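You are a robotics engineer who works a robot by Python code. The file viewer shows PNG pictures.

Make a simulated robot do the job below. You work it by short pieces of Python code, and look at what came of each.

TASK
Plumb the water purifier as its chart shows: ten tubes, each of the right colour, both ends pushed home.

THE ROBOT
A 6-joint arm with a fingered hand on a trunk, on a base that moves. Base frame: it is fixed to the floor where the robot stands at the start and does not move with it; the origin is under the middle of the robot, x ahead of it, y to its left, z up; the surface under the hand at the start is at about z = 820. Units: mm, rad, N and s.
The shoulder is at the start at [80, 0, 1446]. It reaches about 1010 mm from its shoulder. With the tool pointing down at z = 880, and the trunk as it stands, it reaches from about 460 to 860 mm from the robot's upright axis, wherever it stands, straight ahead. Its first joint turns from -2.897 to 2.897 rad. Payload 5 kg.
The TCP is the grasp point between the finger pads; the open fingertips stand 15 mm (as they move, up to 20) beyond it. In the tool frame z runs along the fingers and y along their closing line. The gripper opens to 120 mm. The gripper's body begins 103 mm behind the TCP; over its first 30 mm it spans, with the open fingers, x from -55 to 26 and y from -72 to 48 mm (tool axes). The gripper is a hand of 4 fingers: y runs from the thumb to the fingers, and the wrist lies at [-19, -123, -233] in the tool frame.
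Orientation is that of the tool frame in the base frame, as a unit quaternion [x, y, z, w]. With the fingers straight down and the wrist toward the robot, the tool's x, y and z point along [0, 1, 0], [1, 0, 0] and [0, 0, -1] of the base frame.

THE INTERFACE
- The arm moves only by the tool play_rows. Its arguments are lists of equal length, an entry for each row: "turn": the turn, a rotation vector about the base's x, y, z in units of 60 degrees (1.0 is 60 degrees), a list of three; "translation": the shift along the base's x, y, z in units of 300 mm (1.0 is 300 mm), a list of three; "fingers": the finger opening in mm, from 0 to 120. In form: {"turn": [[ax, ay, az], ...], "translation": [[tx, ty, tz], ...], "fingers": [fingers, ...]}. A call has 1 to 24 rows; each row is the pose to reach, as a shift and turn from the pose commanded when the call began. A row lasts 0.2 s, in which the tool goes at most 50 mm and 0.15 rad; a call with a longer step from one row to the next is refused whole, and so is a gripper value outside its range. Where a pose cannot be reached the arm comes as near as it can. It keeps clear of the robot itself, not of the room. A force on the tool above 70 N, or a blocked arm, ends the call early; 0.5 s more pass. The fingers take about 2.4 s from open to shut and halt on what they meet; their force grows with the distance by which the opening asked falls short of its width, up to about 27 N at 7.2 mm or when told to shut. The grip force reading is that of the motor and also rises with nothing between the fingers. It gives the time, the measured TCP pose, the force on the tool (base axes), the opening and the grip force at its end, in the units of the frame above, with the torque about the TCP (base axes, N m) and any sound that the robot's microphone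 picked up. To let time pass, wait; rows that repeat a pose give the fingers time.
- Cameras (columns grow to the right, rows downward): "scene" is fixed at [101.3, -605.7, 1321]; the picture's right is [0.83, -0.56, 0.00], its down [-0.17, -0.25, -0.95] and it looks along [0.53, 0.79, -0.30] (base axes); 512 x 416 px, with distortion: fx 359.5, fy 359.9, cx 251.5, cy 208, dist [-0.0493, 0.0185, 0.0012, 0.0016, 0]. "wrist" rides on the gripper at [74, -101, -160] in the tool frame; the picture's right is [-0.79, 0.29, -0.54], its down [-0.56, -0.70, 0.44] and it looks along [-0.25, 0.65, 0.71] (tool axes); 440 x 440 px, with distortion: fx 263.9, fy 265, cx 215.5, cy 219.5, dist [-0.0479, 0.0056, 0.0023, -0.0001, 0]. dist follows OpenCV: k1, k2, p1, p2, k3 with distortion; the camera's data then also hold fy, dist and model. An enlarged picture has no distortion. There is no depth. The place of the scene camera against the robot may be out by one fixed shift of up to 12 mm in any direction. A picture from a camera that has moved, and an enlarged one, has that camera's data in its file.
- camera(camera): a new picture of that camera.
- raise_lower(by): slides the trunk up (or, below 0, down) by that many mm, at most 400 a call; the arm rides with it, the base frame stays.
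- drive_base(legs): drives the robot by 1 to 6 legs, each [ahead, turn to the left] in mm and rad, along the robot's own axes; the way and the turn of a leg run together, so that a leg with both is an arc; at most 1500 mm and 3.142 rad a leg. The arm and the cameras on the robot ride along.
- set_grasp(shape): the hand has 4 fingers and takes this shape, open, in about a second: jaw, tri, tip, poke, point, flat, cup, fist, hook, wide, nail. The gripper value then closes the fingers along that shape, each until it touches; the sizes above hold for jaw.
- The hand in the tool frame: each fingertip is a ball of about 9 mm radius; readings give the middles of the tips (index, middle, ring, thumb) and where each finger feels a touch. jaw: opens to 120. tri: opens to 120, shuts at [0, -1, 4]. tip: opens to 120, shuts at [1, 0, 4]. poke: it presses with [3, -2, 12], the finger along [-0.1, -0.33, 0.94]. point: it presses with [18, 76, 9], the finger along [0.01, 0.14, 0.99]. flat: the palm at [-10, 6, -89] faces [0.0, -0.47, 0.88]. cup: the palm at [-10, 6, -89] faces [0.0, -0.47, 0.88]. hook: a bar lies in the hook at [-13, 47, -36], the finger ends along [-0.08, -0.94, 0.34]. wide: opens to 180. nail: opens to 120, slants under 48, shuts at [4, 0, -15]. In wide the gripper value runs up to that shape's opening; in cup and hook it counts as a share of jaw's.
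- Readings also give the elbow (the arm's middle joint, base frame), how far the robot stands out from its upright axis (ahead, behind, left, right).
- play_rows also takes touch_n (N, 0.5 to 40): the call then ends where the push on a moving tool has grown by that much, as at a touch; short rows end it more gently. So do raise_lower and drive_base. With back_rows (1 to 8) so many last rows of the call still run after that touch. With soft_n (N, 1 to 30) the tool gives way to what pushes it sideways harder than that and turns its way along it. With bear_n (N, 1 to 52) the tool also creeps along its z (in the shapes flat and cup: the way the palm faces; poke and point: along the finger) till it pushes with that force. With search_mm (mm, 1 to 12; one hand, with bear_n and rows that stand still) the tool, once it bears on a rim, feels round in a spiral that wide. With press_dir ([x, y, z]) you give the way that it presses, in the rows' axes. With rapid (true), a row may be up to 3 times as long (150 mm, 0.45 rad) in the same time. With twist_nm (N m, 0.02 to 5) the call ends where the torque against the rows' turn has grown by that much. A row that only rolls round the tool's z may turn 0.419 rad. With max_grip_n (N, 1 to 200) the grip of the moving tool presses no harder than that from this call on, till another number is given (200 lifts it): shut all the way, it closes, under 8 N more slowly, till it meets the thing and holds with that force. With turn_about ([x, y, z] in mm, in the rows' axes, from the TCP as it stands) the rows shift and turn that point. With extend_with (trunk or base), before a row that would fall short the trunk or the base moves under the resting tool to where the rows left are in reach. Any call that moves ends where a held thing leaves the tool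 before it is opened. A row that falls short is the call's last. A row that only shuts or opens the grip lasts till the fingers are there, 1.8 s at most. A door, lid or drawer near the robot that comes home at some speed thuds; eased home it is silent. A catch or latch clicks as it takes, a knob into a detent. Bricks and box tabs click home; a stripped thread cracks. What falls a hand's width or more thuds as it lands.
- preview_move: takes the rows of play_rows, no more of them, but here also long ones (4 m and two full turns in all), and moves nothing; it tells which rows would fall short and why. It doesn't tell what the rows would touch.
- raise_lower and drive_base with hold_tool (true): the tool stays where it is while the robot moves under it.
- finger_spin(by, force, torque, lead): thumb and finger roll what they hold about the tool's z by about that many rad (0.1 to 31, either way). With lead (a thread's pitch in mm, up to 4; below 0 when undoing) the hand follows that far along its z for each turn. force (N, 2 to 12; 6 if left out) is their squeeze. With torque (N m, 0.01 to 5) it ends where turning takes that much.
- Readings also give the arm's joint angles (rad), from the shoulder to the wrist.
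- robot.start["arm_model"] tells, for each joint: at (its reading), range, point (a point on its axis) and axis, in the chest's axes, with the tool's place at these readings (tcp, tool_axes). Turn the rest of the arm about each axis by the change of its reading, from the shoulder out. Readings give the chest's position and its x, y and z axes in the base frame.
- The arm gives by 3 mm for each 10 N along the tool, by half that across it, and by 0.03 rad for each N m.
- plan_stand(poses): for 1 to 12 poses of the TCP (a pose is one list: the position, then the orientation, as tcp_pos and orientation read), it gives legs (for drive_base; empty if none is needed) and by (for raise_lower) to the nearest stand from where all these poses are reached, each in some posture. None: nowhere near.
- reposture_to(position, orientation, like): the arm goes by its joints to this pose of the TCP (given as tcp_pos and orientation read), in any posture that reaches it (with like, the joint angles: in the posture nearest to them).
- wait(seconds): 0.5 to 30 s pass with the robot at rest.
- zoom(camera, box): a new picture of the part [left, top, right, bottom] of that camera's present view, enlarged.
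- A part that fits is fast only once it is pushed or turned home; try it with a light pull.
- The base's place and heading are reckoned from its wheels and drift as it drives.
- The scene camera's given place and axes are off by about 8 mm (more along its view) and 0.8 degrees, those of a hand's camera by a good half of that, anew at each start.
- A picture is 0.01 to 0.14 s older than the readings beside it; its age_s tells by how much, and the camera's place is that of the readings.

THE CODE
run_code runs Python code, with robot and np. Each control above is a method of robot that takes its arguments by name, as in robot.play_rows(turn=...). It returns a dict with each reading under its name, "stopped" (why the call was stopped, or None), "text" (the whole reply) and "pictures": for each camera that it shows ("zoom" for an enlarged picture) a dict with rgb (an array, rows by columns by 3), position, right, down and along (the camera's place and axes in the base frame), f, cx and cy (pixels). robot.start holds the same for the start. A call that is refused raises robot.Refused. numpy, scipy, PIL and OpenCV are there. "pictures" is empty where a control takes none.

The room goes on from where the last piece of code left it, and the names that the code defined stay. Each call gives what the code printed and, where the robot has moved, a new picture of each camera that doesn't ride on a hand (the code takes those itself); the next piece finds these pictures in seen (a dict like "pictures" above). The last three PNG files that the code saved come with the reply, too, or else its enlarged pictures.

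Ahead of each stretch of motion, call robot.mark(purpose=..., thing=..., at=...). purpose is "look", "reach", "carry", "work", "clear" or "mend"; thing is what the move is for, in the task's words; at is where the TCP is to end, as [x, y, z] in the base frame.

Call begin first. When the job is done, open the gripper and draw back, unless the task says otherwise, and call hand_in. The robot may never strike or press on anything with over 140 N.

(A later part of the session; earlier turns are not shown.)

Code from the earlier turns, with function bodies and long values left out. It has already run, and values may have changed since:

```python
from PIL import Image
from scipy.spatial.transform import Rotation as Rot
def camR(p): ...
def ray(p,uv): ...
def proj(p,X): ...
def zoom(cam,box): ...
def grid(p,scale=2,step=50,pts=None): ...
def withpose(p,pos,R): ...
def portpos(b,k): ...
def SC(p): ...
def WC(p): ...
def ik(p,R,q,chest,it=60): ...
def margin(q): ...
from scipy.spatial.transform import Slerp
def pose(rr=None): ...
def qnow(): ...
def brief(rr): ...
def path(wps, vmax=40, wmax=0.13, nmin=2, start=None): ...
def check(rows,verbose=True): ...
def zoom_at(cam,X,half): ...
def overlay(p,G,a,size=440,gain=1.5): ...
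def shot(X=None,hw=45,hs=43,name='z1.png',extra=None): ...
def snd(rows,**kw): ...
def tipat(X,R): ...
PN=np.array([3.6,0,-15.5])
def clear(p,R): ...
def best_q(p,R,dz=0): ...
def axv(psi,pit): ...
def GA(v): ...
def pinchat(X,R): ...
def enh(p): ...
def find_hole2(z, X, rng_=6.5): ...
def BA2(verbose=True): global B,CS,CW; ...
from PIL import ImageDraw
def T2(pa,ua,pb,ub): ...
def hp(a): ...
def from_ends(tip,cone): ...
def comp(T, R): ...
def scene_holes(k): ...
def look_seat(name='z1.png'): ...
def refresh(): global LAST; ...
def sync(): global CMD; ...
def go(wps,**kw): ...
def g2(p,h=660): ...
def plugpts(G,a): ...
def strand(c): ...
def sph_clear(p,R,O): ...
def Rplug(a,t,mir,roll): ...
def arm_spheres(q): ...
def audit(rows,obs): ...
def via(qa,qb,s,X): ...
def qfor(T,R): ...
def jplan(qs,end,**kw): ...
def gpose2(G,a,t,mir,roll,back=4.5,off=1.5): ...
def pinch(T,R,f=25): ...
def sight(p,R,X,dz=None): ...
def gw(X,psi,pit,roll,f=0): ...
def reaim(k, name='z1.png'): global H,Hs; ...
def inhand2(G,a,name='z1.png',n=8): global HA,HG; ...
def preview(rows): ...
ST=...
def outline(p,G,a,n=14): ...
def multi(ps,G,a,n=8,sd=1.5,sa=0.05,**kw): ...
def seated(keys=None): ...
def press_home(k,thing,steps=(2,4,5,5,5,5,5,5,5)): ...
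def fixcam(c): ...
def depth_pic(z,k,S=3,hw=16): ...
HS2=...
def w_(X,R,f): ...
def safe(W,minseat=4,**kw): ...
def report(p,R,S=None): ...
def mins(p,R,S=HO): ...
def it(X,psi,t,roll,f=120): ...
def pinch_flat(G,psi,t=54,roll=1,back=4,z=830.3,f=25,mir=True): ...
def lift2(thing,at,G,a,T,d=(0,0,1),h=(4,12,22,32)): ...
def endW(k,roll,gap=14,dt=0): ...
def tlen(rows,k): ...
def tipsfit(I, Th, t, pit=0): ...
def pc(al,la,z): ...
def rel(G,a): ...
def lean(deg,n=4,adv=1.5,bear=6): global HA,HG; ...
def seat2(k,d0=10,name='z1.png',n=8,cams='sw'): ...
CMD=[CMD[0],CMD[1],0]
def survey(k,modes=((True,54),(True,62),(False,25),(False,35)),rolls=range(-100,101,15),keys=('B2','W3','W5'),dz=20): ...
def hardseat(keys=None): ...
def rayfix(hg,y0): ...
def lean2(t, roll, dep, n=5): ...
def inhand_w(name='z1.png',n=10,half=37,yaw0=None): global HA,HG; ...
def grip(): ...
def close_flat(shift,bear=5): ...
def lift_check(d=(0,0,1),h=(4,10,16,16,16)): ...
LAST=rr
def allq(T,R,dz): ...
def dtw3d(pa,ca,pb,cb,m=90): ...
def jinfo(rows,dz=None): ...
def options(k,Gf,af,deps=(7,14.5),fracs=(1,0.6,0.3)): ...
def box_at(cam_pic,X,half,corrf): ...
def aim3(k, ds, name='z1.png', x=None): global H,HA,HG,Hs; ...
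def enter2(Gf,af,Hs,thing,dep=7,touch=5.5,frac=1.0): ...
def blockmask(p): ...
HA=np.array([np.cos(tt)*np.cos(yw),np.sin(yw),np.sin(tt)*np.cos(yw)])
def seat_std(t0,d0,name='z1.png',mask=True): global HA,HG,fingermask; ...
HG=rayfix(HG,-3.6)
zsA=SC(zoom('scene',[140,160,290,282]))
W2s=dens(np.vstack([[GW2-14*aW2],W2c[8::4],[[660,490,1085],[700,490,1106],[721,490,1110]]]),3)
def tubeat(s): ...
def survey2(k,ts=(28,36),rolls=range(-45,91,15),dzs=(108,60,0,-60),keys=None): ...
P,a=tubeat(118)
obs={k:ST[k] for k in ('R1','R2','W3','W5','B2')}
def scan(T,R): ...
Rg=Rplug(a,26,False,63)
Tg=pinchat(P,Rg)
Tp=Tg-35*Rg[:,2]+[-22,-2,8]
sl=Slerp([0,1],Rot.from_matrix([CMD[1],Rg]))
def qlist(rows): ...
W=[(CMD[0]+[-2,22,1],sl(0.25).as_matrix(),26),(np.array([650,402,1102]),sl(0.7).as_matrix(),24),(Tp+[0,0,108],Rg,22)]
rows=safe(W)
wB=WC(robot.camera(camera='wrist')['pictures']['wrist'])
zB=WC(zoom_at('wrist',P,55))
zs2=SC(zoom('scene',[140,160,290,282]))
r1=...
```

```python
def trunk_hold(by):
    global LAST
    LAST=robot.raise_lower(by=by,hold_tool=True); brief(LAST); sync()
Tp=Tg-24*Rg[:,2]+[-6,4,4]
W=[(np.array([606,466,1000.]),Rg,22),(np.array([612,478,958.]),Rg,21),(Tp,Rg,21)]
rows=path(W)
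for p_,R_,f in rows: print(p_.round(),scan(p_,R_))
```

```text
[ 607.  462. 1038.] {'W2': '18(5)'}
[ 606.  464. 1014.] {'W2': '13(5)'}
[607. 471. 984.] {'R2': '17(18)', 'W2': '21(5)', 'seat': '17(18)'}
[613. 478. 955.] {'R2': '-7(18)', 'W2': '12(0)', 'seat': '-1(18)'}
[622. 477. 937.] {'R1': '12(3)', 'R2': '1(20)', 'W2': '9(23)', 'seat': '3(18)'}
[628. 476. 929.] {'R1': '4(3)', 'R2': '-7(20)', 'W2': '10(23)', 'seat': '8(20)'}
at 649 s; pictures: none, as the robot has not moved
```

```python
for s in (112,125):
  P_,a_=tubeat(s)
  for t,roll,dy in ((26,63,0),(30,58,0),(32,55,0),(34,55,0),(30,55,-6),(30,60,-8),(34,60,0),(26,58,-8),(34,50,-5)):
    R=Rot.from_euler('Z',dy,degrees=True).as_matrix()@Rplug(a,t,False,roll); T=pinchat(P_,R); res=[]
    for T1 in (T,T-22*R[:,2],T-22*R[:,2]+[-12,0,25],T-22*R[:,2]+[-20,-5,50]): res.append('%.0f/%.0f'%(sph_clear(T1,R,obs['R2'])[0],sph_clear(T1,R,obs['seat'])[0]))
    print(s,t,roll,dy,np.round(clear(T,R)),(T+R@HS2[18,:3]).round(),res,[(dz,q[1]) for dz in (0,-40) for q in [best_q(T,R,dz)] if q],scan(T,R))
```

```text
112 26 63 0 [ 61.   6. 189.] [ 739.  356. 1061.] ['-3/14', '-6/0', '-5/-7', '2/-1'] [(0, 0.34), (-40, 0.25)] {'R1': '3(26)', 'R2': '-3(17)', 'W2': '-9(10)', 'seat': '14(17)'}
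112 30 58 0 [ 65.  -3. 179.] [ 737.  373. 1075.] ['22/26', '11/10', '7/4', '22/18'] [(-40, 0.22)] {'R1': '8(3)', 'R2': '22(17)', 'W2': '-11(10)', 'seat': '26(20)'}
112 32 55 0 [ 66.  -3. 167.] [ 736.  384. 1082.] ['35/36', '22/16', '21/17', '34/31'] [(-40, 0.21)] {'R1': '7(3)', 'W2': '-11(10)'}
112 34 55 0 [ 66.   2. 163.] [ 731.  386. 1085.] ['40/36', '21/17', '25/22', '39/36'] [(-40, 0.17)] {'R1': '7(3)', 'W2': '-9(10)'}
112 30 55 -6 [ 66.   3. 171.] [ 731.  373. 1078.] ['29/29', '12/8', '10/9', '26/25'] [(-40, 0.12)] {'R1': '8(3)', 'R2': '29(20)', 'W2': '-10(10)', 'seat': '29(18)'}
112 30 60 -8 [ 64.  17. 183.] [ 718.  355. 1072.] ['14/24', '2/9', '-6/6', '18/24'] [(0, 0.09), (-40, 0.04)] {'R1': '7(26)', 'R2': '14(20)', 'W2': '-9(10)', 'seat': '24(18)'}
112 34 60 0 [ 64.  10. 175.] [ 724.  370. 1079.] ['25/26', '7/7', '7/9', '26/27'] [(0, 0.18), (-40, 0.12)] {'R1': '8(26)', 'R2': '25(20)', 'W2': '-9(10)', 'seat': '26(18)'}
112 26 58 -8 [ 65.   6. 187.] [ 731.  358. 1068.] ['13/19', '-3/7', '-9/-6', '11/11'] [(0, 0.2), (-40, 0.13)] {'R1': '7(26)', 'R2': '13(17)', 'W2': '-11(10)', 'seat': '19(20)'}
112 34 50 -5 [ 68.   3. 147.] [ 731.  394. 1090.] ['46/42', '30/26', '36/33', '49/47'] [(-40, 0.12)] {'R1': '8(3)', 'W2': '-7(10)'}
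125 26 63 0 [ 69.   7. 188.] [ 729.  357. 1069.] ['9/16', '-9/7', '-11/-7', '11/11'] [(0, 0.28), (-40, 0.22)] {'R1': '6(3)', 'R2': '9(17)', 'W2': '-8(10)', 'seat': '16(20)'}
125 30 58 0 [ 73.   7. 172.] [ 727.  375. 1083.] ['28/28', '10/7', '13/12', '30/30'] [(0, 0.24), (-40, 0.18)] {'R1': '6(3)', 'R2': '28(20)', 'W2': '-12(10)', 'seat': '28(18)'}
125 32 55 0 [ 74.   7. 163.] [ 726.  386. 1090.] ['37/34', '19/16', '27/25', '43/41'] [(0, 0.22), (-40, 0.17)] {'R1': '7(3)', 'W2': '-12(10)'}
125 34 55 0 [ 74.  12. 159.] [ 721.  387. 1093.] ['37/35', '21/19', '31/31', '48/47'] [(0, 0.18), (-40, 0.14)] {'R1': '7(3)', 'W2': '-11(10)'}
125 30 55 -6 [ 74.  13. 165.] [ 721.  375. 1086.] ['28/26', '9/9', '17/18', '36/37'] [(0, 0.14), (-40, 0.09)] {'R1': '7(3)', 'R2': '28(18)', 'W2': '-10(10)', 'seat': '26(18)'}
125 30 60 -8 [ 72.  27. 173.] [ 708.  357. 1080.] ['16/22', '-3/10', '4/18', '29/37'] [(0, 0.06), (-40, 0.01)] {'R1': '9(3)', 'R2': '16(20)', 'W2': '-9(10)', 'seat': '22(18)'}
125 34 60 0 [ 72.  20. 169.] [ 714.  371. 1087.] ['25/24', '5/9', '16/20', '36/40'] [(0, 0.14), (-40, 0.1)] {'R1': '7(3)', 'R2': '25(18)', 'W2': '-11(10)', 'seat': '24(18)'}
125 26 58 -8 [ 72.  13. 185.] [ 721.  359. 1076.] ['15/22', '4/5', '-3/4', '20/23'] [(0, 0.15), (-40, 0.1)] {'R1': '7(3)', 'R2': '15(20)', 'W2': '-10(10)', 'seat': '22(18)'}
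125 34 50 -5 [ 76.  13. 146.] [ 720.  396. 1098.] ['45/42', '32/29', '43/42', '58/57'] [(-40, 0.09)] {'R1': '9(3)', 'W2': '-9(8)'}
at 649 s; pictures: none, as the robot has not moved
```

```python
P,a_=tubeat(123); Rg=Rplug(a,30,False,57); Tg=pinchat(P,Rg); print(np.round(clear(Tg,Rg)),best_q(Tg,Rg,0),scan(Tg,Rg))
trunk_hold(-108)
Tp=Tg-20*Rg[:,2]
W=[(np.array([606,462,1000.]),Rg,22),(Tp+[-12,-4,25],Rg,21),(Tp,Rg,21)]
rows=safe(W); audit(rows,obs)
rr=go(W,vmax=32)
zw,zs_=shot(P,hw=45,hs=25)
zw=WC(zw); zs_=SC(zs_)
Image.fromarray(np.hstack([np.array(grid(dict(rgb=enh(zw)),1,50,proj(zw,W2s[::2]))),np.array(grid(dict(rgb=enh(zs_)),1,50,proj(zs_,W2s[::2])).resize((541,440)))])).save('z1.png')
```

```text
[ 72.   4. 170.] ([-0.61, 0.97, 0.45, 0.35, -1.42, 2.75], 0.25) {'R1': '6(3)', 'W2': '-10(10)'}
t 651.0 {'stopped': None, 'tcp_pos': [607.4, 460.5, 1048.9], 'wrist_force': [-1.1, -0.7, 0.6], 'ft_torque': [-0.03, -0.01, 0.0], 'finger_gap': 21.5, 'grasp_force': 0.1} tips [3.8, 20.5, -13.9] [3.4, -22.3, -16.7]
rows 6 ik True joint margin 0.08 max dq 0.15 q [-0.6   0.88  0.68  0.35 -1.56  2.78] clear table/board/wall [ 85.   8. 178.]
seated plugs 8.2 board 12.1
audit (mm,row,part) {'R1': (8, 5, 3), 'R2': (11, 4, 18), 'W3': (145, 5, 4), 'W5': (154, 5, 32), 'B2': (187, 5, 18), 'W2': (6, 5, 10), 'seat': (8, 4, 18)} forearm low 1121
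rows 7 ik True joint margin 0.07 max dq 0.13 q [-0.6   0.88  0.68  0.35 -1.56  2.78] clear table/board/wall [ 85.   8. 178.]
t 652.8 {'stopped': None, 'tcp_pos': [630.3, 474.9, 923.5], 'wrist_force': [-0.4, 0.2, 0.2], 'ft_torque': [0.03, -0.02, 0.01], 'finger_gap': 21.7, 'grasp_force': 0.0} tips [3.8, 20.5, -13.9] [3.0, -21.3, -15.6]
   joints allow a turn about the tool's z of: [0.349, -2.443]
settled by [ 0.94  2.2  -0.54]
pose off by [ 0.18  0.88 -2.55] -> resync
at 653 s; pictures: scene, z1.png
```

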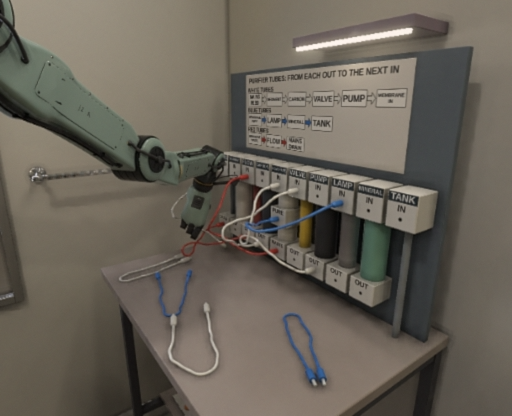

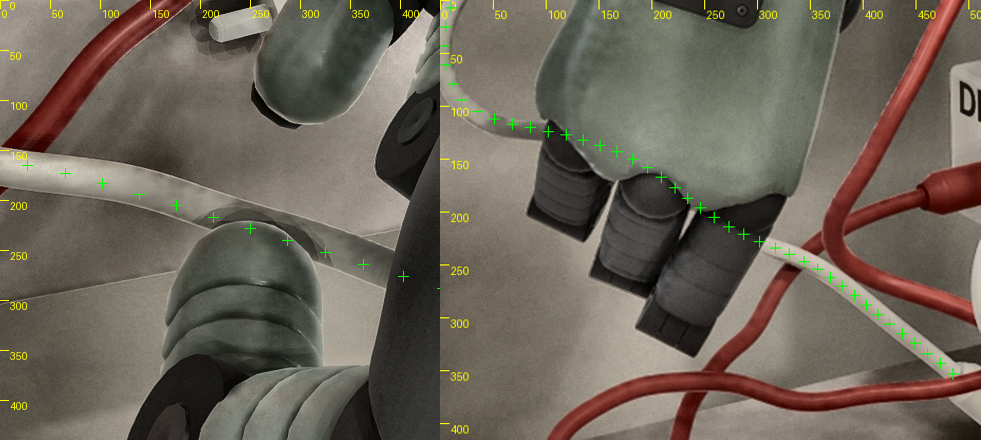

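```python
rr=go([(Tg+0.6*Rg[:,1],Rg,21)],vmax=12)
zw,zs_=shot(P,hw=45,hs=25)
zw=WC(zw); zs_=SC(zs_); p_,R_=pose(); print('tube point in tool',R_.T@(P-p_))
Image.fromarray(np.hstack([np.array(grid(dict(rgb=enh(zw)),1,50,np.vstack([proj(zw,W2s[::2]),proj(zw,p_+R_@PN)]))),np.array(grid(dict(rgb=enh(zs_)),1,50,proj(zs_,W2s[::2])).resize((541,440)))])).save('z1.png')
```

```text
rows 4 ik True joint margin 0.24 max dq 0.06 q [-0.61  0.97  0.45  0.35 -1.42  2.75] clear table/board/wall [ 71.   4. 170.]
t 653.9 {'stopped': None, 'tcp_pos': [633.9, 487.9, 912.0], 'wrist_force': [-0.7, 0.3, 0.2], 'ft_torque': [-0.01, -0.05, 0.0], 'finger_gap': 21.7, 'grasp_force': 0.1} tips [3.8, 20.5, -13.9] [3.0, -21.3, -15.6]
   joints allow a turn about the tool's z of: [0.0, -2.443]
pose off by [-0.54 -2.19  1.3 ] -> resync
tube point in tool [  3.22  -1.12 -12.98]
at 654 s; pictures: scene, z1.png
```

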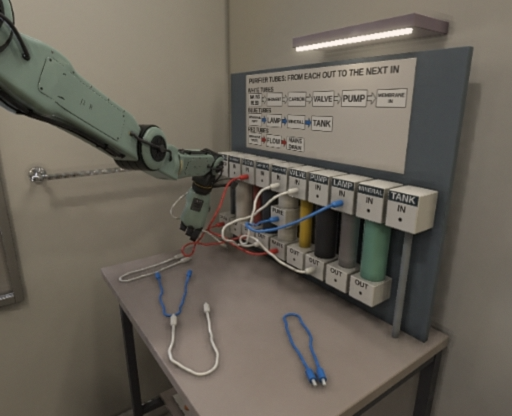

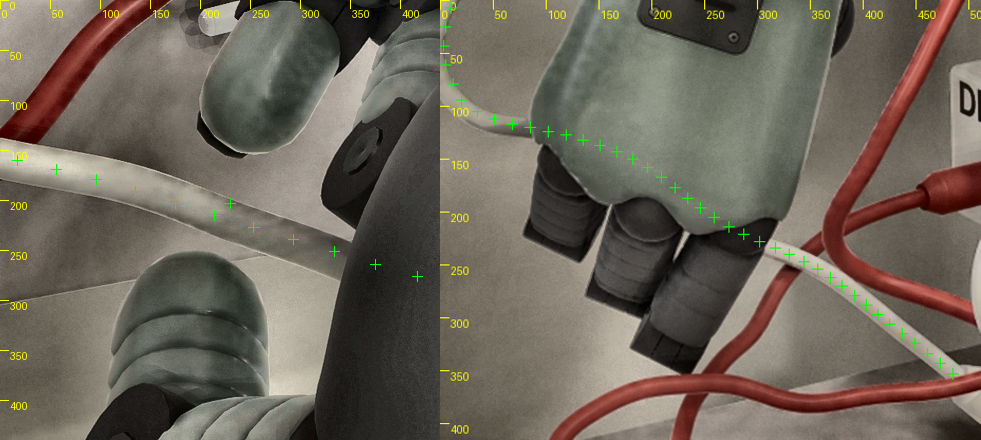

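```python
p0=CMD[0]+1.9*Rg[:,2]
rr=snd([(p0,CMD[1],21)]*2+[(p0,CMD[1],0)]*2,max_grip_n=200); print(rr.get('touch')); refresh()
zw,zs_=shot(P,hw=45,hs=25)
```

```text
t 656.1 {'stopped': None, 'tcp_pos': [634.3, 489.4, 910.6], 'wrist_force': [1.0, -0.7, -0.8], 'ft_torque': [-0.02, 0.03, 0.01], 'finger_gap': 0.3, 'grasp_force': 26.8} tips [6.3, 5.7, -14.0] [2.8, -12.3, -16.4]
   mean force: [-0.15, -0.04, 0.08] | joints allow a turn about the tool's z of: [0.0, -2.443]
None
at 656 s; pictures: scene, z1.png
```

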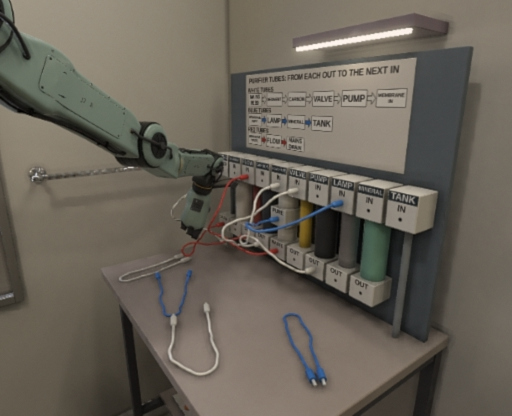

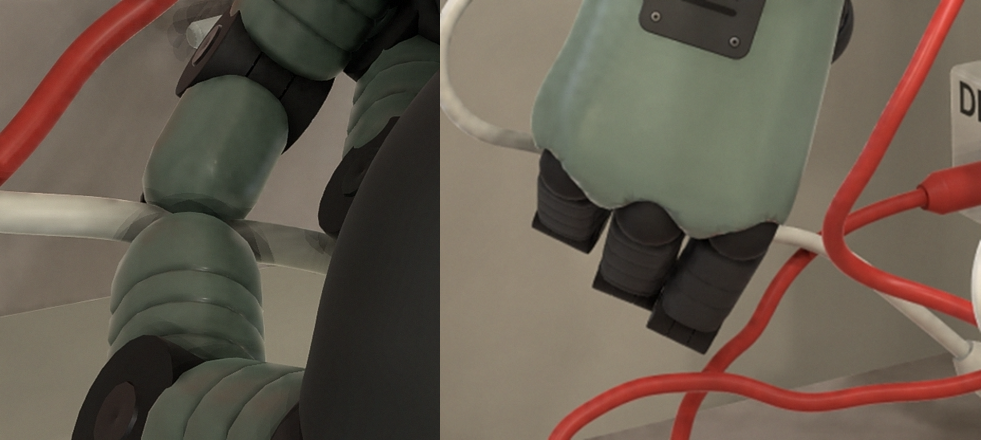

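```python
print(rr['text'])
wB=WC(robot.camera(camera='wrist')['pictures']['wrist']); zs2=SC(zoom('scene',[160,190,250,263]))
grid(dict(rgb=enh(wB)),2,pts=proj(wB,W2s[::5])).save('z1.png'); grid(dict(rgb=enh(zs2)),2,pts=proj(zs2,W2s[::5])).save('z2.png')
z=WC(zoom('wrist',[180,225,254,299])); p_,R_=pose()
grid(dict(rgb=enh(z)),2,pts=proj(z,[p_+R_@np.array([3.6,-3.3,zz]) for zz in (-15,-10,-5,0)])).save('z3.png')
```

```text
time: 656.1
tcp_pos: [634.3, 489.4, 910.6]
orientation: [0.855, -0.328, -0.035, -0.401]
wrist_force: [1.0, -0.7, -0.8]
mean force: [-0.15, -0.04, 0.08]
ft_torque: [-0.02, 0.03, 0.01]
finger_gap: 0.3
grasp_force: 26.8
shape: nail
fingertips: [[6.3, 5.7, -14.0], [-11.5, -3.7, -60.2], [-32.5, -7.9, -70.1], [2.8, -12.3, -16.4]]
joint angles: [-0.606, 0.963, 0.0, 0.457, 0.356, -1.424, 2.744]
elbow: [374.4, 201.5, 1244.0]
joints allow a turn about the tool's z of: [0.0, -2.443]
trunk travel left (down, up): [-725.0, 115.0]
robot x, y, heading: [-0.5, 0.0, -0.003]
stands out: [744.0, 296.0, 510.0, 338.0]
chest position: [0.5, -0.0, 1446.2]
chest axes: [[1.0, 0.0, -0.0001], [0.0, 1.0, -0.0002], [0.0001, 0.0002, 1.0]]
at 656 s; pictures: z1.png, z2.png, z3.png
```

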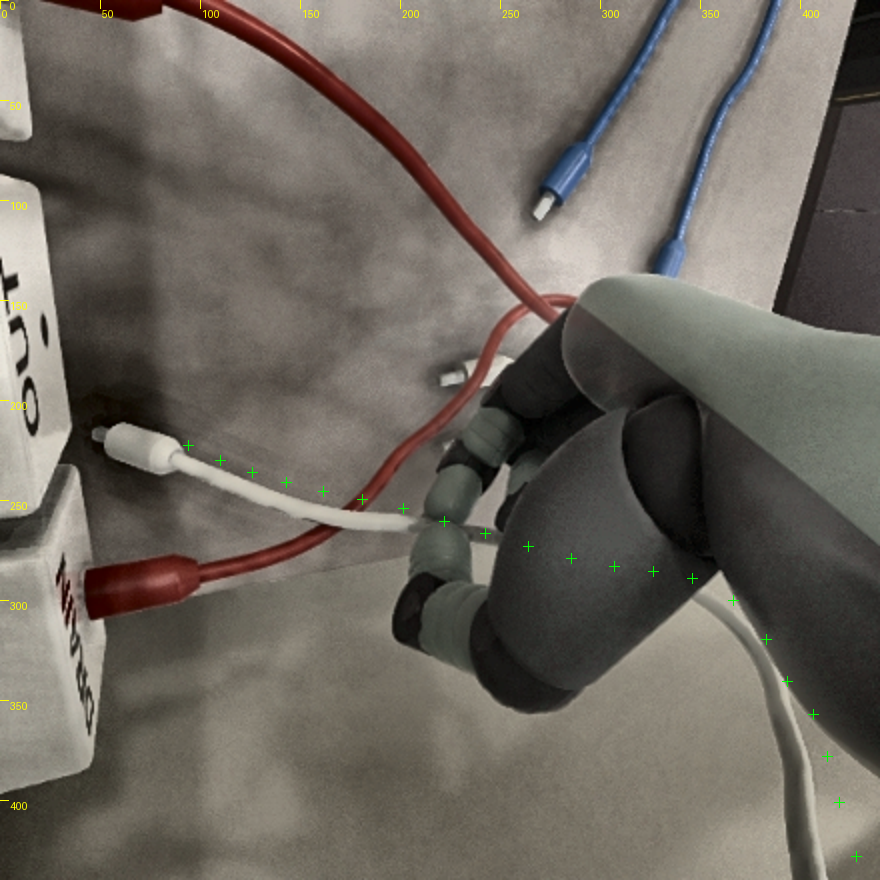

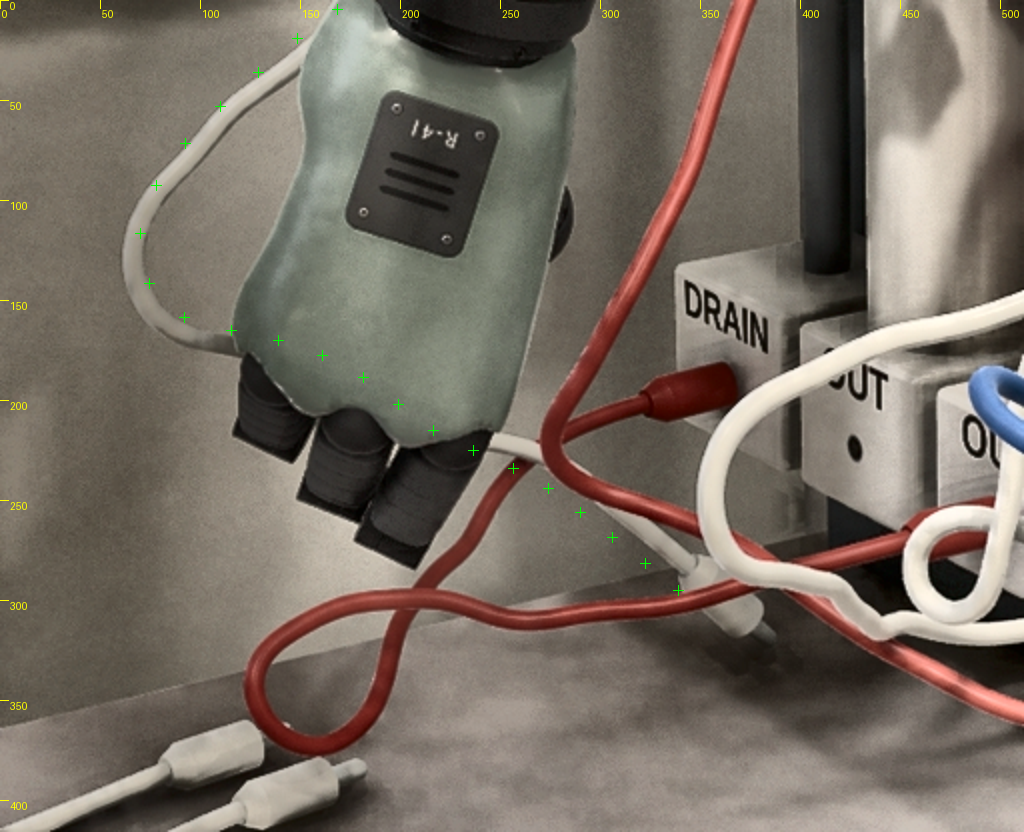

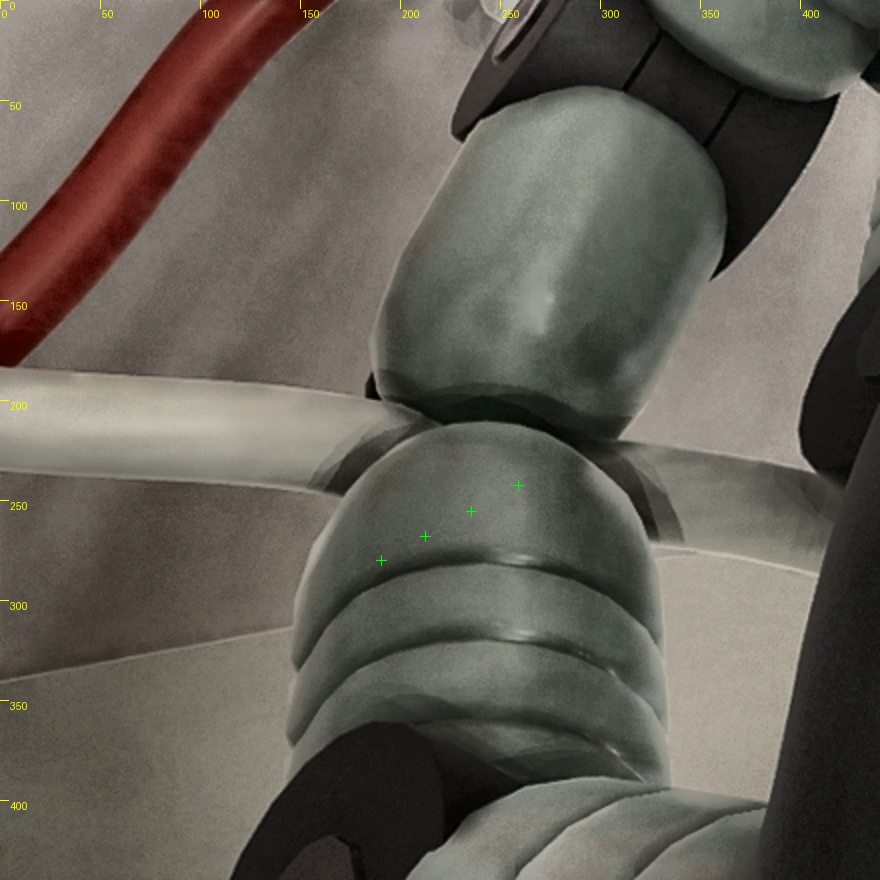

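```python
def about(Xp,R,f=0): return (pinchat(Xp,R),R,f)
p_,R_=pose(); X0=p_+R_@PN; Rs0=CMD[1].copy(); print(X0)
def noseup(d,R=None,dz=0): return Rot.from_euler('Z',dz,degrees=True).as_matrix()@Rot.from_euler('Y',-d,degrees=True).as_matrix()@(Rs0 if R is None else R)
W=[about(X0+[-22,-5,16],noseup(4))]
rows=safe(W); audit(rows,obs)
robot.mark(purpose='carry',thing='free plug of the MAINS FEED tube, out of the red loop',at=[590,430,1110])
rr=go(W,vmax=14)
def both(X,hw=110,hs=45,name='z1.png'):
    zw=WC(zoom_at('wrist',X,hw)); zs=SC(zoom_at('scene',X,hs)); Image.fromarray(np.hstack([np.array(grid(dict(rgb=enh(zw)),1,50)),np.array(grid(dict(rgb=enh(zs)),1,50).resize((541,440)))])).save(name); return zw,zs
zw,zs=both(X0+[20,0,0])
```

```text
[635.96 477.77 920.31]
rows 3 ik True joint margin 0.17 max dq 0.18 q [-0.63  0.78  0.88  0.31 -1.58  2.83] clear table/board/wall [ 75.  13. 173.]
seated plugs 23.1 board 16.5
audit (mm,row,part) {'R1': (4, 0, 3), 'R2': (22, 2, 18), 'W3': (154, 0, 4), 'W5': (162, 0, 32), 'B2': (193, 0, 18), 'W2': (-9, 0, 10), 'seat': (25, 1, 18)} forearm low 1105
rows 4 ik True joint margin 0.17 max dq 0.16 q [-0.63  0.78  0.88  0.31 -1.58  2.83] clear table/board/wall [ 74.  10. 172.]
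t 657.5 {'stopped': None, 'tcp_pos': [613.5, 485.8, 928.0], 'wrist_force': [0.8, 0.2, -0.2], 'ft_torque': [0.01, 0.04, 0.01], 'finger_gap': 0.3, 'grasp_force': 27.1} tips [6.3, 5.7, -14.0] [4.2, -12.2, -16.3]
   joints allow a turn about the tool's z of: [0.349, -2.443]
settled by [2.08 0.51 0.57]
at 658 s; pictures: scene, z1.png
```

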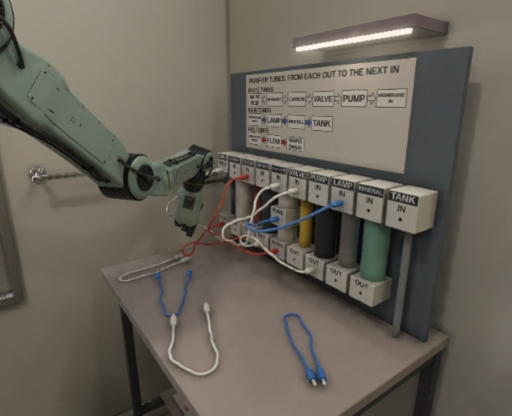

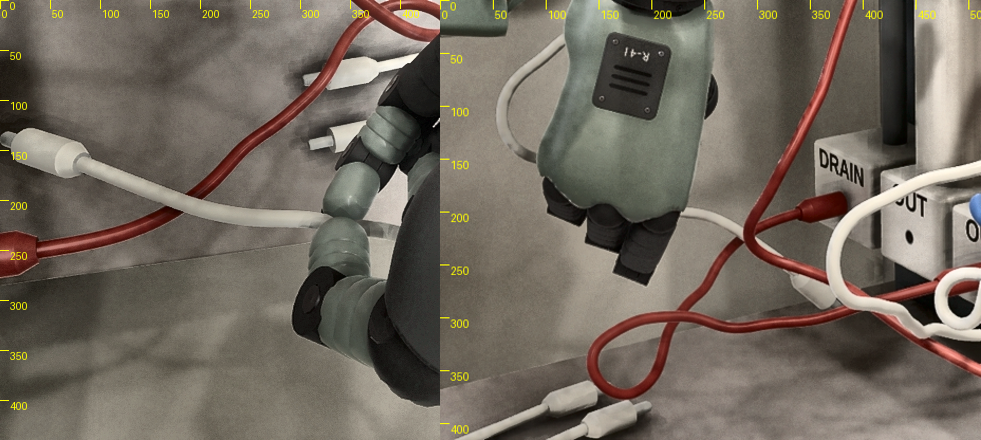

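```python
obs.pop('W2',None)
W=[about([596,468,965],noseup(12)),about([583,455,1015],noseup(26)),about([578,438,1065],noseup(38))]
rows=path(W); qlist(rows); audit(rows,obs)
for d in (38,45,55,65):
  for dzz in (0,10,20):
    T,R,_=about([590,425,1115],noseup(d,dz=dzz)); print(d,dzz,R[:,2].round(2),[(z_,best_q(T,R,z_)) for z_ in (0,60)],scan(T,R))
```

```text
[608. 484. 936.] [-0.65  0.72  1.01  0.28 -1.61  2.85] 0.15
[598. 481. 955.] [-0.68  0.64  1.2   0.22 -1.65  2.88] 0.13
[592. 476. 979.] [-0.71  0.57  1.38  0.14 -1.67  2.88] 0.12
[ 588.  469. 1003.] [-0.73  0.52  1.52  0.06 -1.67  2.88] 0.12
[ 585.  461. 1029.] [-0.76  0.47  1.64 -0.02 -1.67  2.86] 0.14
[ 584.  454. 1048.] [-0.77  0.44  1.72 -0.07 -1.66  2.84] 0.16
[ 584.  451. 1058.] [-0.78  0.43  1.76 -0.1  -1.65  2.83] 0.17
audit (mm,row,part) {'R1': (15, 0, 3), 'R2': (25, 0, 18), 'W3': (162, 0, 35), 'W5': (176, 0, 18), 'B2': (205, 0, 18), 'seat': (36, 0, 18)} forearm low 1076
38 0 [ 0.58  0.71 -0.41] [(0, ([-0.74, 0.5, 1.82, -0.08, -1.78, 2.8], 0.21)), (60, ([-0.74, 0.42, 1.74, -0.08, -1.63, 2.81], 0.19))] {}
38 10 [ 0.45  0.8  -0.41] [(0, ([-0.69, 0.49, 1.82, 0.04, -1.78, 2.62], 0.23)), (60, ([-0.69, 0.41, 1.75, 0.04, -1.63, 2.62], 0.38))] {}
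38 20 [ 0.3   0.86 -0.41] [(0, ([-0.63, 0.5, 1.81, 0.16, -1.79, 2.45], 0.22)), (60, ([-0.63, 0.42, 1.74, 0.16, -1.64, 2.43], 0.37))] {}
45 0 [ 0.62  0.71 -0.34] [(0, ([-0.77, 0.44, 1.86, -0.17, -1.67, 2.78], 0.23)), (60, ([-0.77, 0.36, 1.78, -0.17, -1.52, 2.8], 0.2))] {}
45 10 [ 0.49  0.8  -0.34] [(0, ([-0.71, 0.43, 1.87, -0.02, -1.66, 2.6], 0.35)), (60, ([-0.71, 0.35, 1.79, -0.02, -1.5, 2.6], 0.4))] {}
45 20 [ 0.34  0.88 -0.34] [(0, ([-0.64, 0.43, 1.87, 0.12, -1.66, 2.42], 0.34)), (60, ([-0.64, 0.36, 1.79, 0.12, -1.51, 2.4], 0.5))] {}
55 0 [ 0.67  0.71 -0.22] [(0, ([-0.81, 0.36, 1.89, -0.29, -1.49, 2.77], 0.23)), (60, ([-0.81, 0.29, 1.79, -0.3, -1.33, 2.81], 0.19))] {}
55 10 [ 0.54  0.81 -0.22] [(0, ([-0.74, 0.34, 1.92, -0.11, -1.46, 2.57], 0.43)), (60, ([-0.74, 0.27, 1.82, -0.12, -1.3, 2.59], 0.41))] {}
55 20 [ 0.39  0.89 -0.22] [(0, ([-0.66, 0.34, 1.92, 0.07, -1.46, 2.38], 0.55)), (60, ([-0.66, 0.27, 1.83, 0.07, -1.29, 2.37], 0.64))] {}
65 0 [ 0.7   0.71 -0.1 ] [(0, ([-0.85, 0.28, 1.88, -0.42, -1.29, 2.79], 0.21)), (60, ([-0.85, 0.23, 1.78, -0.44, -1.14, 2.86], 0.14))] {}
65 10 [ 0.57  0.82 -0.1 ] [(0, ([-0.77, 0.25, 1.93, -0.21, -1.24, 2.57], 0.43)), (60, ([-0.77, 0.2, 1.82, -0.22, -1.07, 2.61], 0.39))] {}
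65 20 [ 0.42  0.9  -0.1 ] [(0, ([-0.68, 0.25, 1.94, 0.02, -1.22, 2.35], 0.63)), (60, ([-0.68, 0.19, 1.83, 0.03, -1.05, 2.34], 0.66))] {}
at 658 s; pictures: none, as the robot has not moved
```

```python
W=[about([598,468,965],noseup(13,dz=3)),about([585,456,1015],noseup(29,dz=6)),about([580,440,1062],noseup(44,dz=8))]
rows=safe(W,vmax=28); rr=go(W,vmax=28,wmax=0.09)
p_,R_=pose(); X1=p_+R_@PN
zw,zs=both(X1+[70,0,-10],hw=130,hs=45)
```

```text
rows 8 ik True joint margin 0.17 max dq 0.17 q [-0.75  0.37  1.79 -0.06 -1.54  2.67] clear table/board/wall [ 92.  48. 162.]
seated plugs 26.8 board 50.6
rows 10 ik True joint margin 0.17 max dq 0.14 q [-0.75  0.37  1.79 -0.06 -1.54  2.67] clear table/board/wall [ 90.  45. 162.]
t 660.0 {'stopped': None, 'tcp_pos': [584.0, 453.2, 1054.8], 'wrist_force': [0.8, 0.4, 0.1], 'ft_torque': [-0.02, 0.05, 0.0], 'finger_gap': 0.3, 'grasp_force': 27.4} tips [6.3, 5.7, -14.0] [4.2, -12.2, -16.3]
   joints allow a turn about the tool's z of: [0.524, -1.92]
settled by [1.49 0.79 0.54]
at 660 s; pictures: scene, z1.png
```

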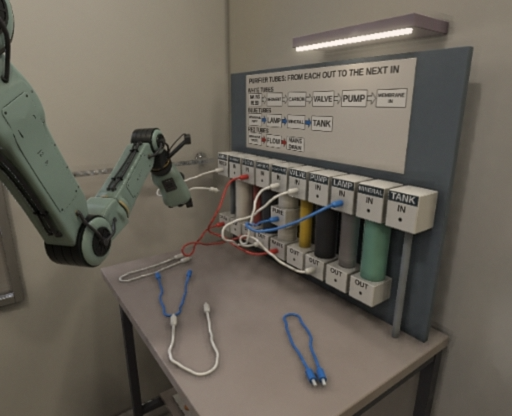

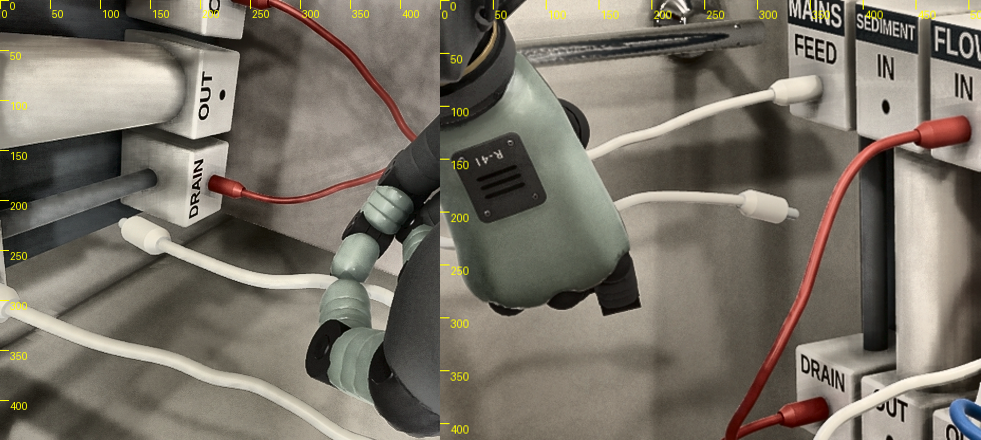

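```python
tip=T2(zs,(338,203),zw,(121,223)); cone=T2(zs,(283,188),zw,(168,246)); print(tip,cone)
G,a=from_ends(tip,cone)
G,a=inhand2(G,a); print(G,hp(a),HG,HA)
import time
G_,a_=inhand2(G,a,n=3); print(G_,hp(a_),G_-G)
```

```text
[ 724.9  473.9 1038.2    0. ] [ 680.6  464.4 1054.9    1. ]
    [170, 156] [85.79 10.99 70.51] [50.72 19.16]
    [170, 156] [85.79 10.99 70.5 ] [50.72 19.16]
    [170, 156] [85.79 10.99 70.51] [50.71 19.16]
[ 696.02  467.85 1048.88] (10.480944140050022, -20.439718133284803) [85.79 10.99 70.51] [0.6  0.33 0.73]
    [171, 159] [85.78 11.   70.52] [50.69 19.17]
    [171, 159] [85.78 11.   70.52] [50.69 19.17]
    [171, 159] [85.78 11.   70.52] [50.68 19.18]
[ 696.02  467.86 1048.87] (10.450933851931703, -20.433938598777292) [-0.    0.01 -0.01]
at 660 s; pictures: z1.png
```

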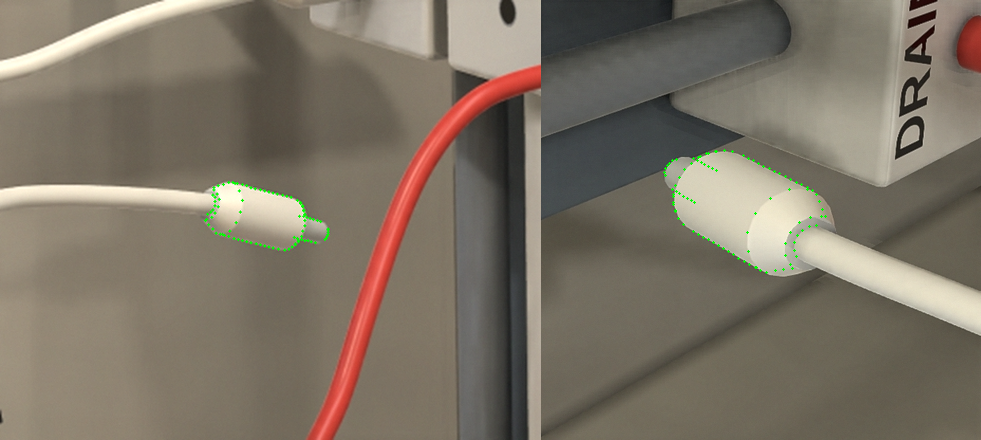

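```python
def align(a,frac=1,tgt=(1,0,0)):
    rv=np.cross(a,tgt); s=np.linalg.norm(rv); return Rot.from_rotvec(rv/max(s,1e-9)*np.arctan2(s,a@np.array(tgt,float))*frac).as_matrix()
p_,R_=pose(); H=portpos(B,'U1')
for droll in (0,-12,-25):
    R1=Rot.from_euler('X',droll,degrees=True).as_matrix()@align(a_,1,axv(2,0))@R_
    for gap in (20,-10):
        T1=tipat(H-[gap,0,0],R1); print(droll,gap,T1.round(),R1[:,2].round(2),best_q(T1,R1,0),np.round(clear(T1,R1)),scan(T1,R1))
```

```text
0 20 [ 593.  414. 1077.] [ 0.71  0.7  -0.11] ([-0.83, 0.2, 1.89, -0.42, -1.22, 2.81], 0.19) [198. 151. 199.] {}
0 -10 [ 623.  414. 1077.] [ 0.71  0.7  -0.11] ([-0.78, 0.25, 1.82, -0.39, -1.19, 2.78], 0.23) [198. 122. 199.] {'R2': '24(3)'}
-12 20 [ 593.  407. 1077.] [ 0.71  0.66 -0.25] ([-0.86, 0.25, 1.88, -0.52, -1.37, 2.67], 0.33) [207. 150. 198.] {}
-12 -10 [ 623.  407. 1077.] [ 0.71  0.66 -0.25] ([-0.81, 0.3, 1.81, -0.49, -1.34, 2.65], 0.35) [207. 121. 198.] {'R2': '20(3)'}
-25 20 [ 593.  400. 1079.] [ 0.71  0.59 -0.39] ([-0.89, 0.31, 1.84, -0.64, -1.51, 2.53], 0.48) [218. 149. 197.] {}
-25 -10 [ 623.  400. 1079.] [ 0.71  0.59 -0.39] ([-0.84, 0.35, 1.77, -0.62, -1.47, 2.51], 0.5) [218. 119. 197.] {'R2': '26(3)'}
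at 660 s; pictures: none, as the robot has not moved
```

```python
R1=Rot.from_euler('X',-6,degrees=True).as_matrix()@align(a_,1,axv(1,1.5))@R_
T1=tipat(H-[22,0,0],R1)
robot.mark(purpose='carry',thing='free plug of the MAINS FEED tube to SEDIMENT IN',at=T1.tolist())
W=[(T1,R1,0)]; rows=safe(W,vmax=20,wmax=0.07); rr=go(W,vmax=20,wmax=0.07)
p_,R_=pose(); G,a=inhand2(p_+R_@HG,R_@HA); print(G+30*a-H,hp(a))
zw,zs=both(G-[30,0,0],hw=130,hs=35,name='z2.png')
```

```text
rows 9 ik True joint margin 0.22 max dq 0.07 q [-0.86  0.22  1.87 -0.51 -1.27  2.78] clear table/board/wall [193. 153. 164.]
seated plugs 121.5 board 152.5
rows 9 ik True joint margin 0.22 max dq 0.07 q [-0.86  0.22  1.87 -0.51 -1.27  2.78] clear table/board/wall [193. 153. 164.]
t 662.3 {'stopped': None, 'tcp_pos': [591.2, 413.5, 1073.3], 'wrist_force': [0.6, 0.7, 0.0], 'ft_torque': [0.02, 0.02, 0.02], 'finger_gap': 0.3, 'grasp_force': 27.2} tips [6.3, 5.7, -14.0] [4.2, -12.2, -16.3]
   joints allow a turn about the tool's z of: [0.524, -1.92]
settled by [ 0.9   0.61 -1.2 ]
    [60, 24] [84.44  9.03 71.24] [52.04 18.79]
    [67, 16] [86.53 10.36 68.66] [44.65 25.69]
    [60, 20] [86.45 10.43 70.75] [46.98 23.71]
[-22.6    3.78   0.34] (2.088026264517987, 1.3241487290562974)
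at 663 s; pictures: scene, z1.png, z2.png
```

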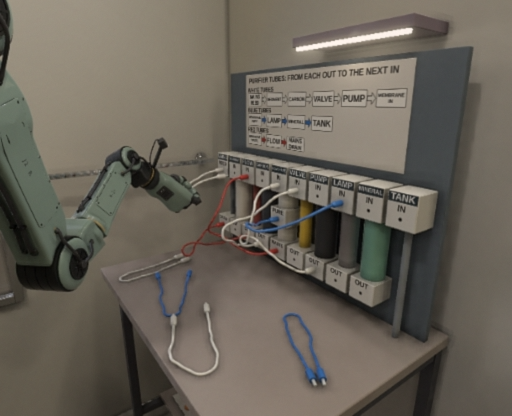

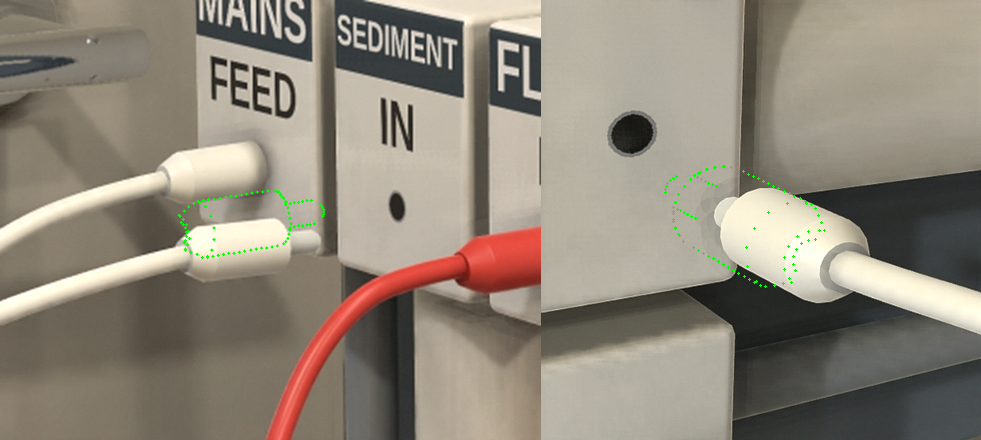

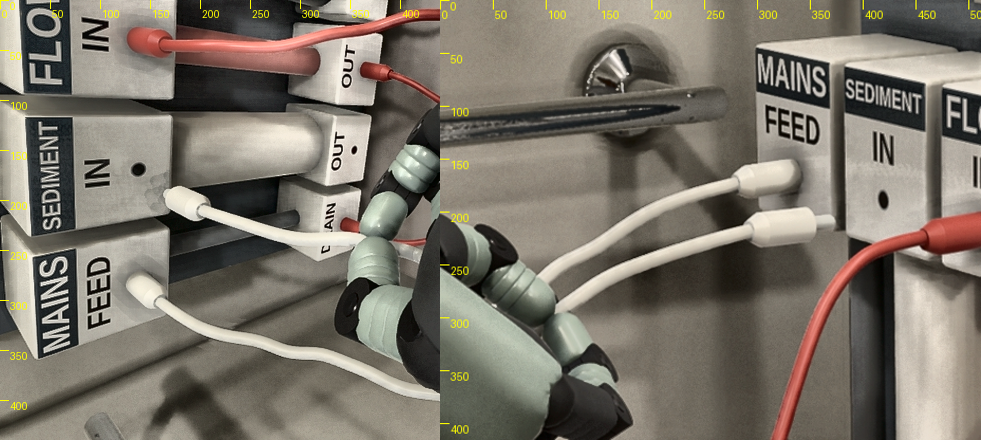

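```python
def views(k,Gc):
    # both cameras, shifted across their view so that hole k sits at its model place
    Hh=portpos(B,k); zs=SC(zoom_at('scene',(Gc+Hh)/2,22)); zw=WC(zoom_at('wrist',(Gc+Hh)/2,40)); return zs,zw
def holeshift(z,Hh,rng_=5):
    uv,sc=find_hole2(z,Hh,rng_=rng_); o,r=ray(z,uv); return (Hh-o)-((Hh-o)@r)*r,sc
zs,zw=views('U1',G)
dS,s1=holeshift(zs,H); dW,s2=holeshift(zw,H); print(dS,s1,dW,s2)
sh=lambda z,d:withpose(z,np.array(z['position'])+d,camR(z))
zs1,zw1=sh(zs,dS),sh(zw,dW)
best=None
G0=G+[0,4,-9]
G,a=multi([zs1,zw1],G0,axv(2,-3),n=10,sd=2.5); print('tip-hole',G+30*a-H,hp(a))
```

```text
[-0.13  0.12  0.16] 1.1114041805267334 [0.28 0.24 0.85] 1.1923794746398926
    [168, 103] [ 699.63  420.87 1101.48] [ 5.  -1.7] tip z 1100.6
    [168, 103] [ 699.64  420.87 1101.48] [ 5.  -1.7] tip z 1100.6
    [168, 103] [ 699.64  420.87 1101.48] [ 5.1 -1.7] tip z 1100.6
tip-hole [-19.69  10.52  -8.97] (5.044669010670325, -1.6958702075839984)
at 663 s; pictures: z1.png
```

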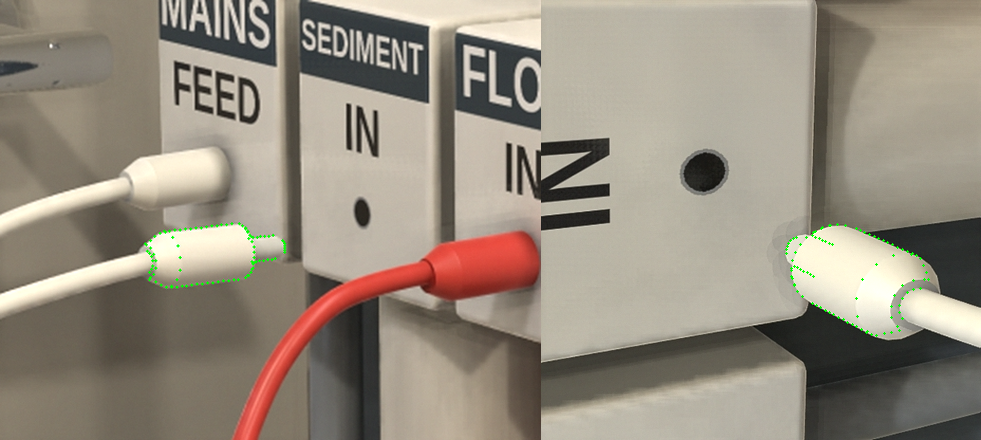

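```python
def steer(G,a,tgt,frac=1,adir=(1,0,0),n=3,**kw):
    # move the hand rigidly so that the plug's tip comes to tgt with its axis along adir
    p_,R_=pose(); Q=align(a,frac,adir); tip=G+30*a; T=tgt+Q@(p_-tip); Tc,Rc=comp(T,Q@R_)
    sl=Slerp([0,1],Rot.from_matrix([CMD[1],Rc])); us=(1-np.cos(np.linspace(0,np.pi,n+1)[1:]))/2
    rows=[(CMD[0]+u*(Tc-CMD[0]),sl(u).as_matrix(),0) for u in us]; assert check(rows)
    rr=snd(rows+[rows[-1]],**kw); refresh(); return tgt-30*Q@a,Q@a
def meas(k,G,a,n=6,sd=1.2,**kw):
    zs,zw=views(k,G); G,a=multi([sh(zs,dS),sh(zw,dW)],G,a,n=n,sd=sd,**kw); print('tip-hole',(G+30*a-portpos(B,k)).round(1),np.round(hp(a),1)); return G,a
G,a=steer(G,a,H-[6,0,0],frac=0.9,n=5)
zs,zw=views('U1',G); dW2,s2=holeshift(zw,H,3); print(dW2,s2)
if s2>0.9: dW=dW2
G,a=meas('U1',G,a)
```

```text
rows 5 ik True joint margin 0.13 max dq 0.03 q [-0.88  0.26  1.81 -0.6  -1.28  2.87] clear table/board/wall [199. 140. 194.]
t 664.2 {'stopped': None, 'tcp_pos': [604.7, 413.0, 1078.8], 'wrist_force': [0.1, 0.5, 0.3], 'ft_torque': [0.01, 0.01, 0.0], 'finger_gap': 0.3, 'grasp_force': 27.2} tips [6.3, 5.7, -14.0] [4.2, -12.2, -16.3]
   joints allow a turn about the tool's z of: [0.349, -2.094]
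[-0.39  2.02  0.43] 0.18581514060497284
    [180, 149] [ 711.77  411.85 1112.75] [0.9 1.1] tip z 1113.3
    [181, 146] [ 711.77  411.85 1112.75] [0.9 1.1] tip z 1113.3
    [180, 145] [ 711.77  411.85 1112.75] [0.9 1.1] tip z 1113.3
tip-hole [-7.4 -0.7  3.7] [0.9 1.1]
at 664 s; pictures: scene, z1.png
```

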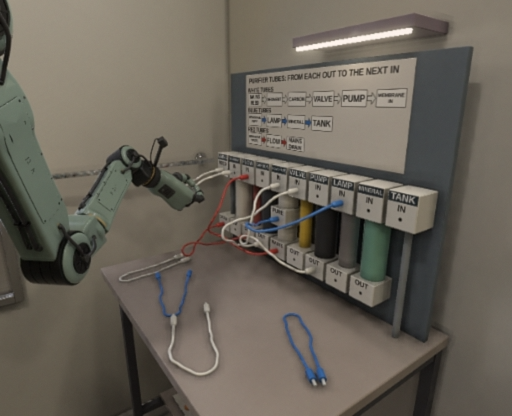

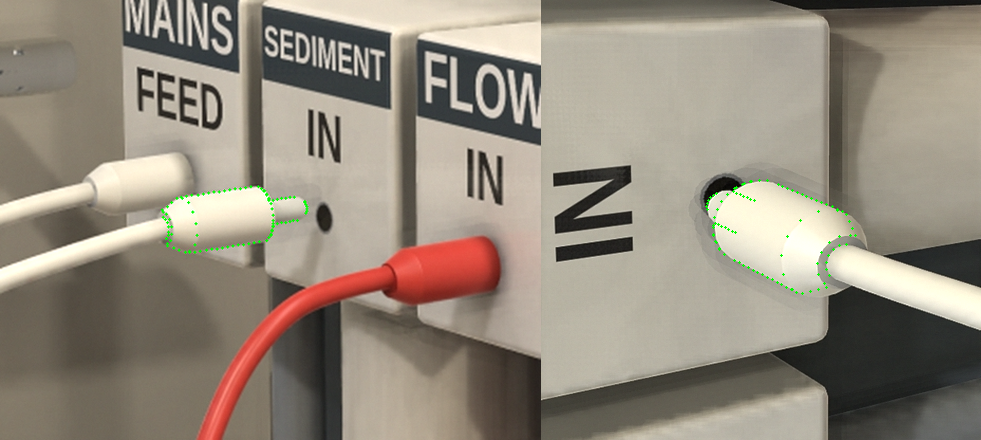

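```python
def rimshow(k,G,a,name='z1.png'):
    Hh=portpos(B,k); zs=sh(SC(zoom_at('scene',Hh-[6,0,0],10)),dS); zw=sh(WC(zoom_at('wrist',Hh-[6,0,0],18)),dW); ims=[]
    th=np.linspace(0,2*np.pi,28); ring=Hh+np.c_[0*th,5.0*np.cos(th),5.0*np.sin(th)]
    for z in (zs,zw):
        im=overlay(z,G,a,size=z['rgb'].shape[0],gain=1.25); d=ImageDraw.Draw(im)
        for u,v in proj(z,ring): d.ellipse([u-1,v-1,u+1,v+1],fill=(255,0,0))
        ims.append(np.array(im.resize((int(im.width*440/im.height),440))))
    Image.fromarray(np.hstack(ims)).save(name)
rimshow('U1',G,a)
```

```text
at 664 s; pictures: z1.png
```

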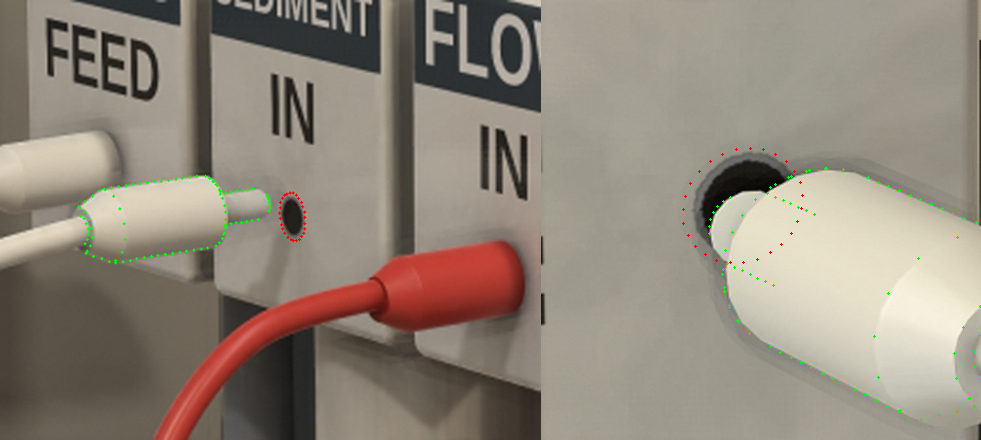

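```python
robot.mark(purpose='work',thing='white plug into SEDIMENT IN',at=(pose()[0]+[20,0,0]).tolist())
d=H-[2.2,0,0]-(G+30*a)+[0,0.2,0.0]
rr=snd([(CMD[0]+d*u,CMD[1],0) for u in (0.3,0.7,1,1)]); refresh()
G,a=meas('U1',G+d,a,n=4); rimshow('U1',G,a)
```

```text
t 665.2 {'stopped': None, 'tcp_pos': [610.1, 413.1, 1075.6], 'wrist_force': [1.2, -0.1, -1.0], 'ft_torque': [-0.01, 0.02, 0.02], 'finger_gap': 0.3, 'grasp_force': 26.5} tips [6.3, 5.7, -14.0] [4.2, -12.2, -16.3]
   joints allow a turn about the tool's z of: [0.349, -2.094]
    [189, 64] [ 718.07  413.72 1111.57] [0.1 2.4] tip z 1112.8
    [188, 64] [ 718.06  413.72 1111.57] [0.1 2.4] tip z 1112.8
    [188, 63] [ 718.06  413.72 1111.57] [0.1 2.4] tip z 1112.8
tip-hole [-1.2  0.8  3.3] [0.1 2.4]
at 665 s; pictures: scene, z1.png
```

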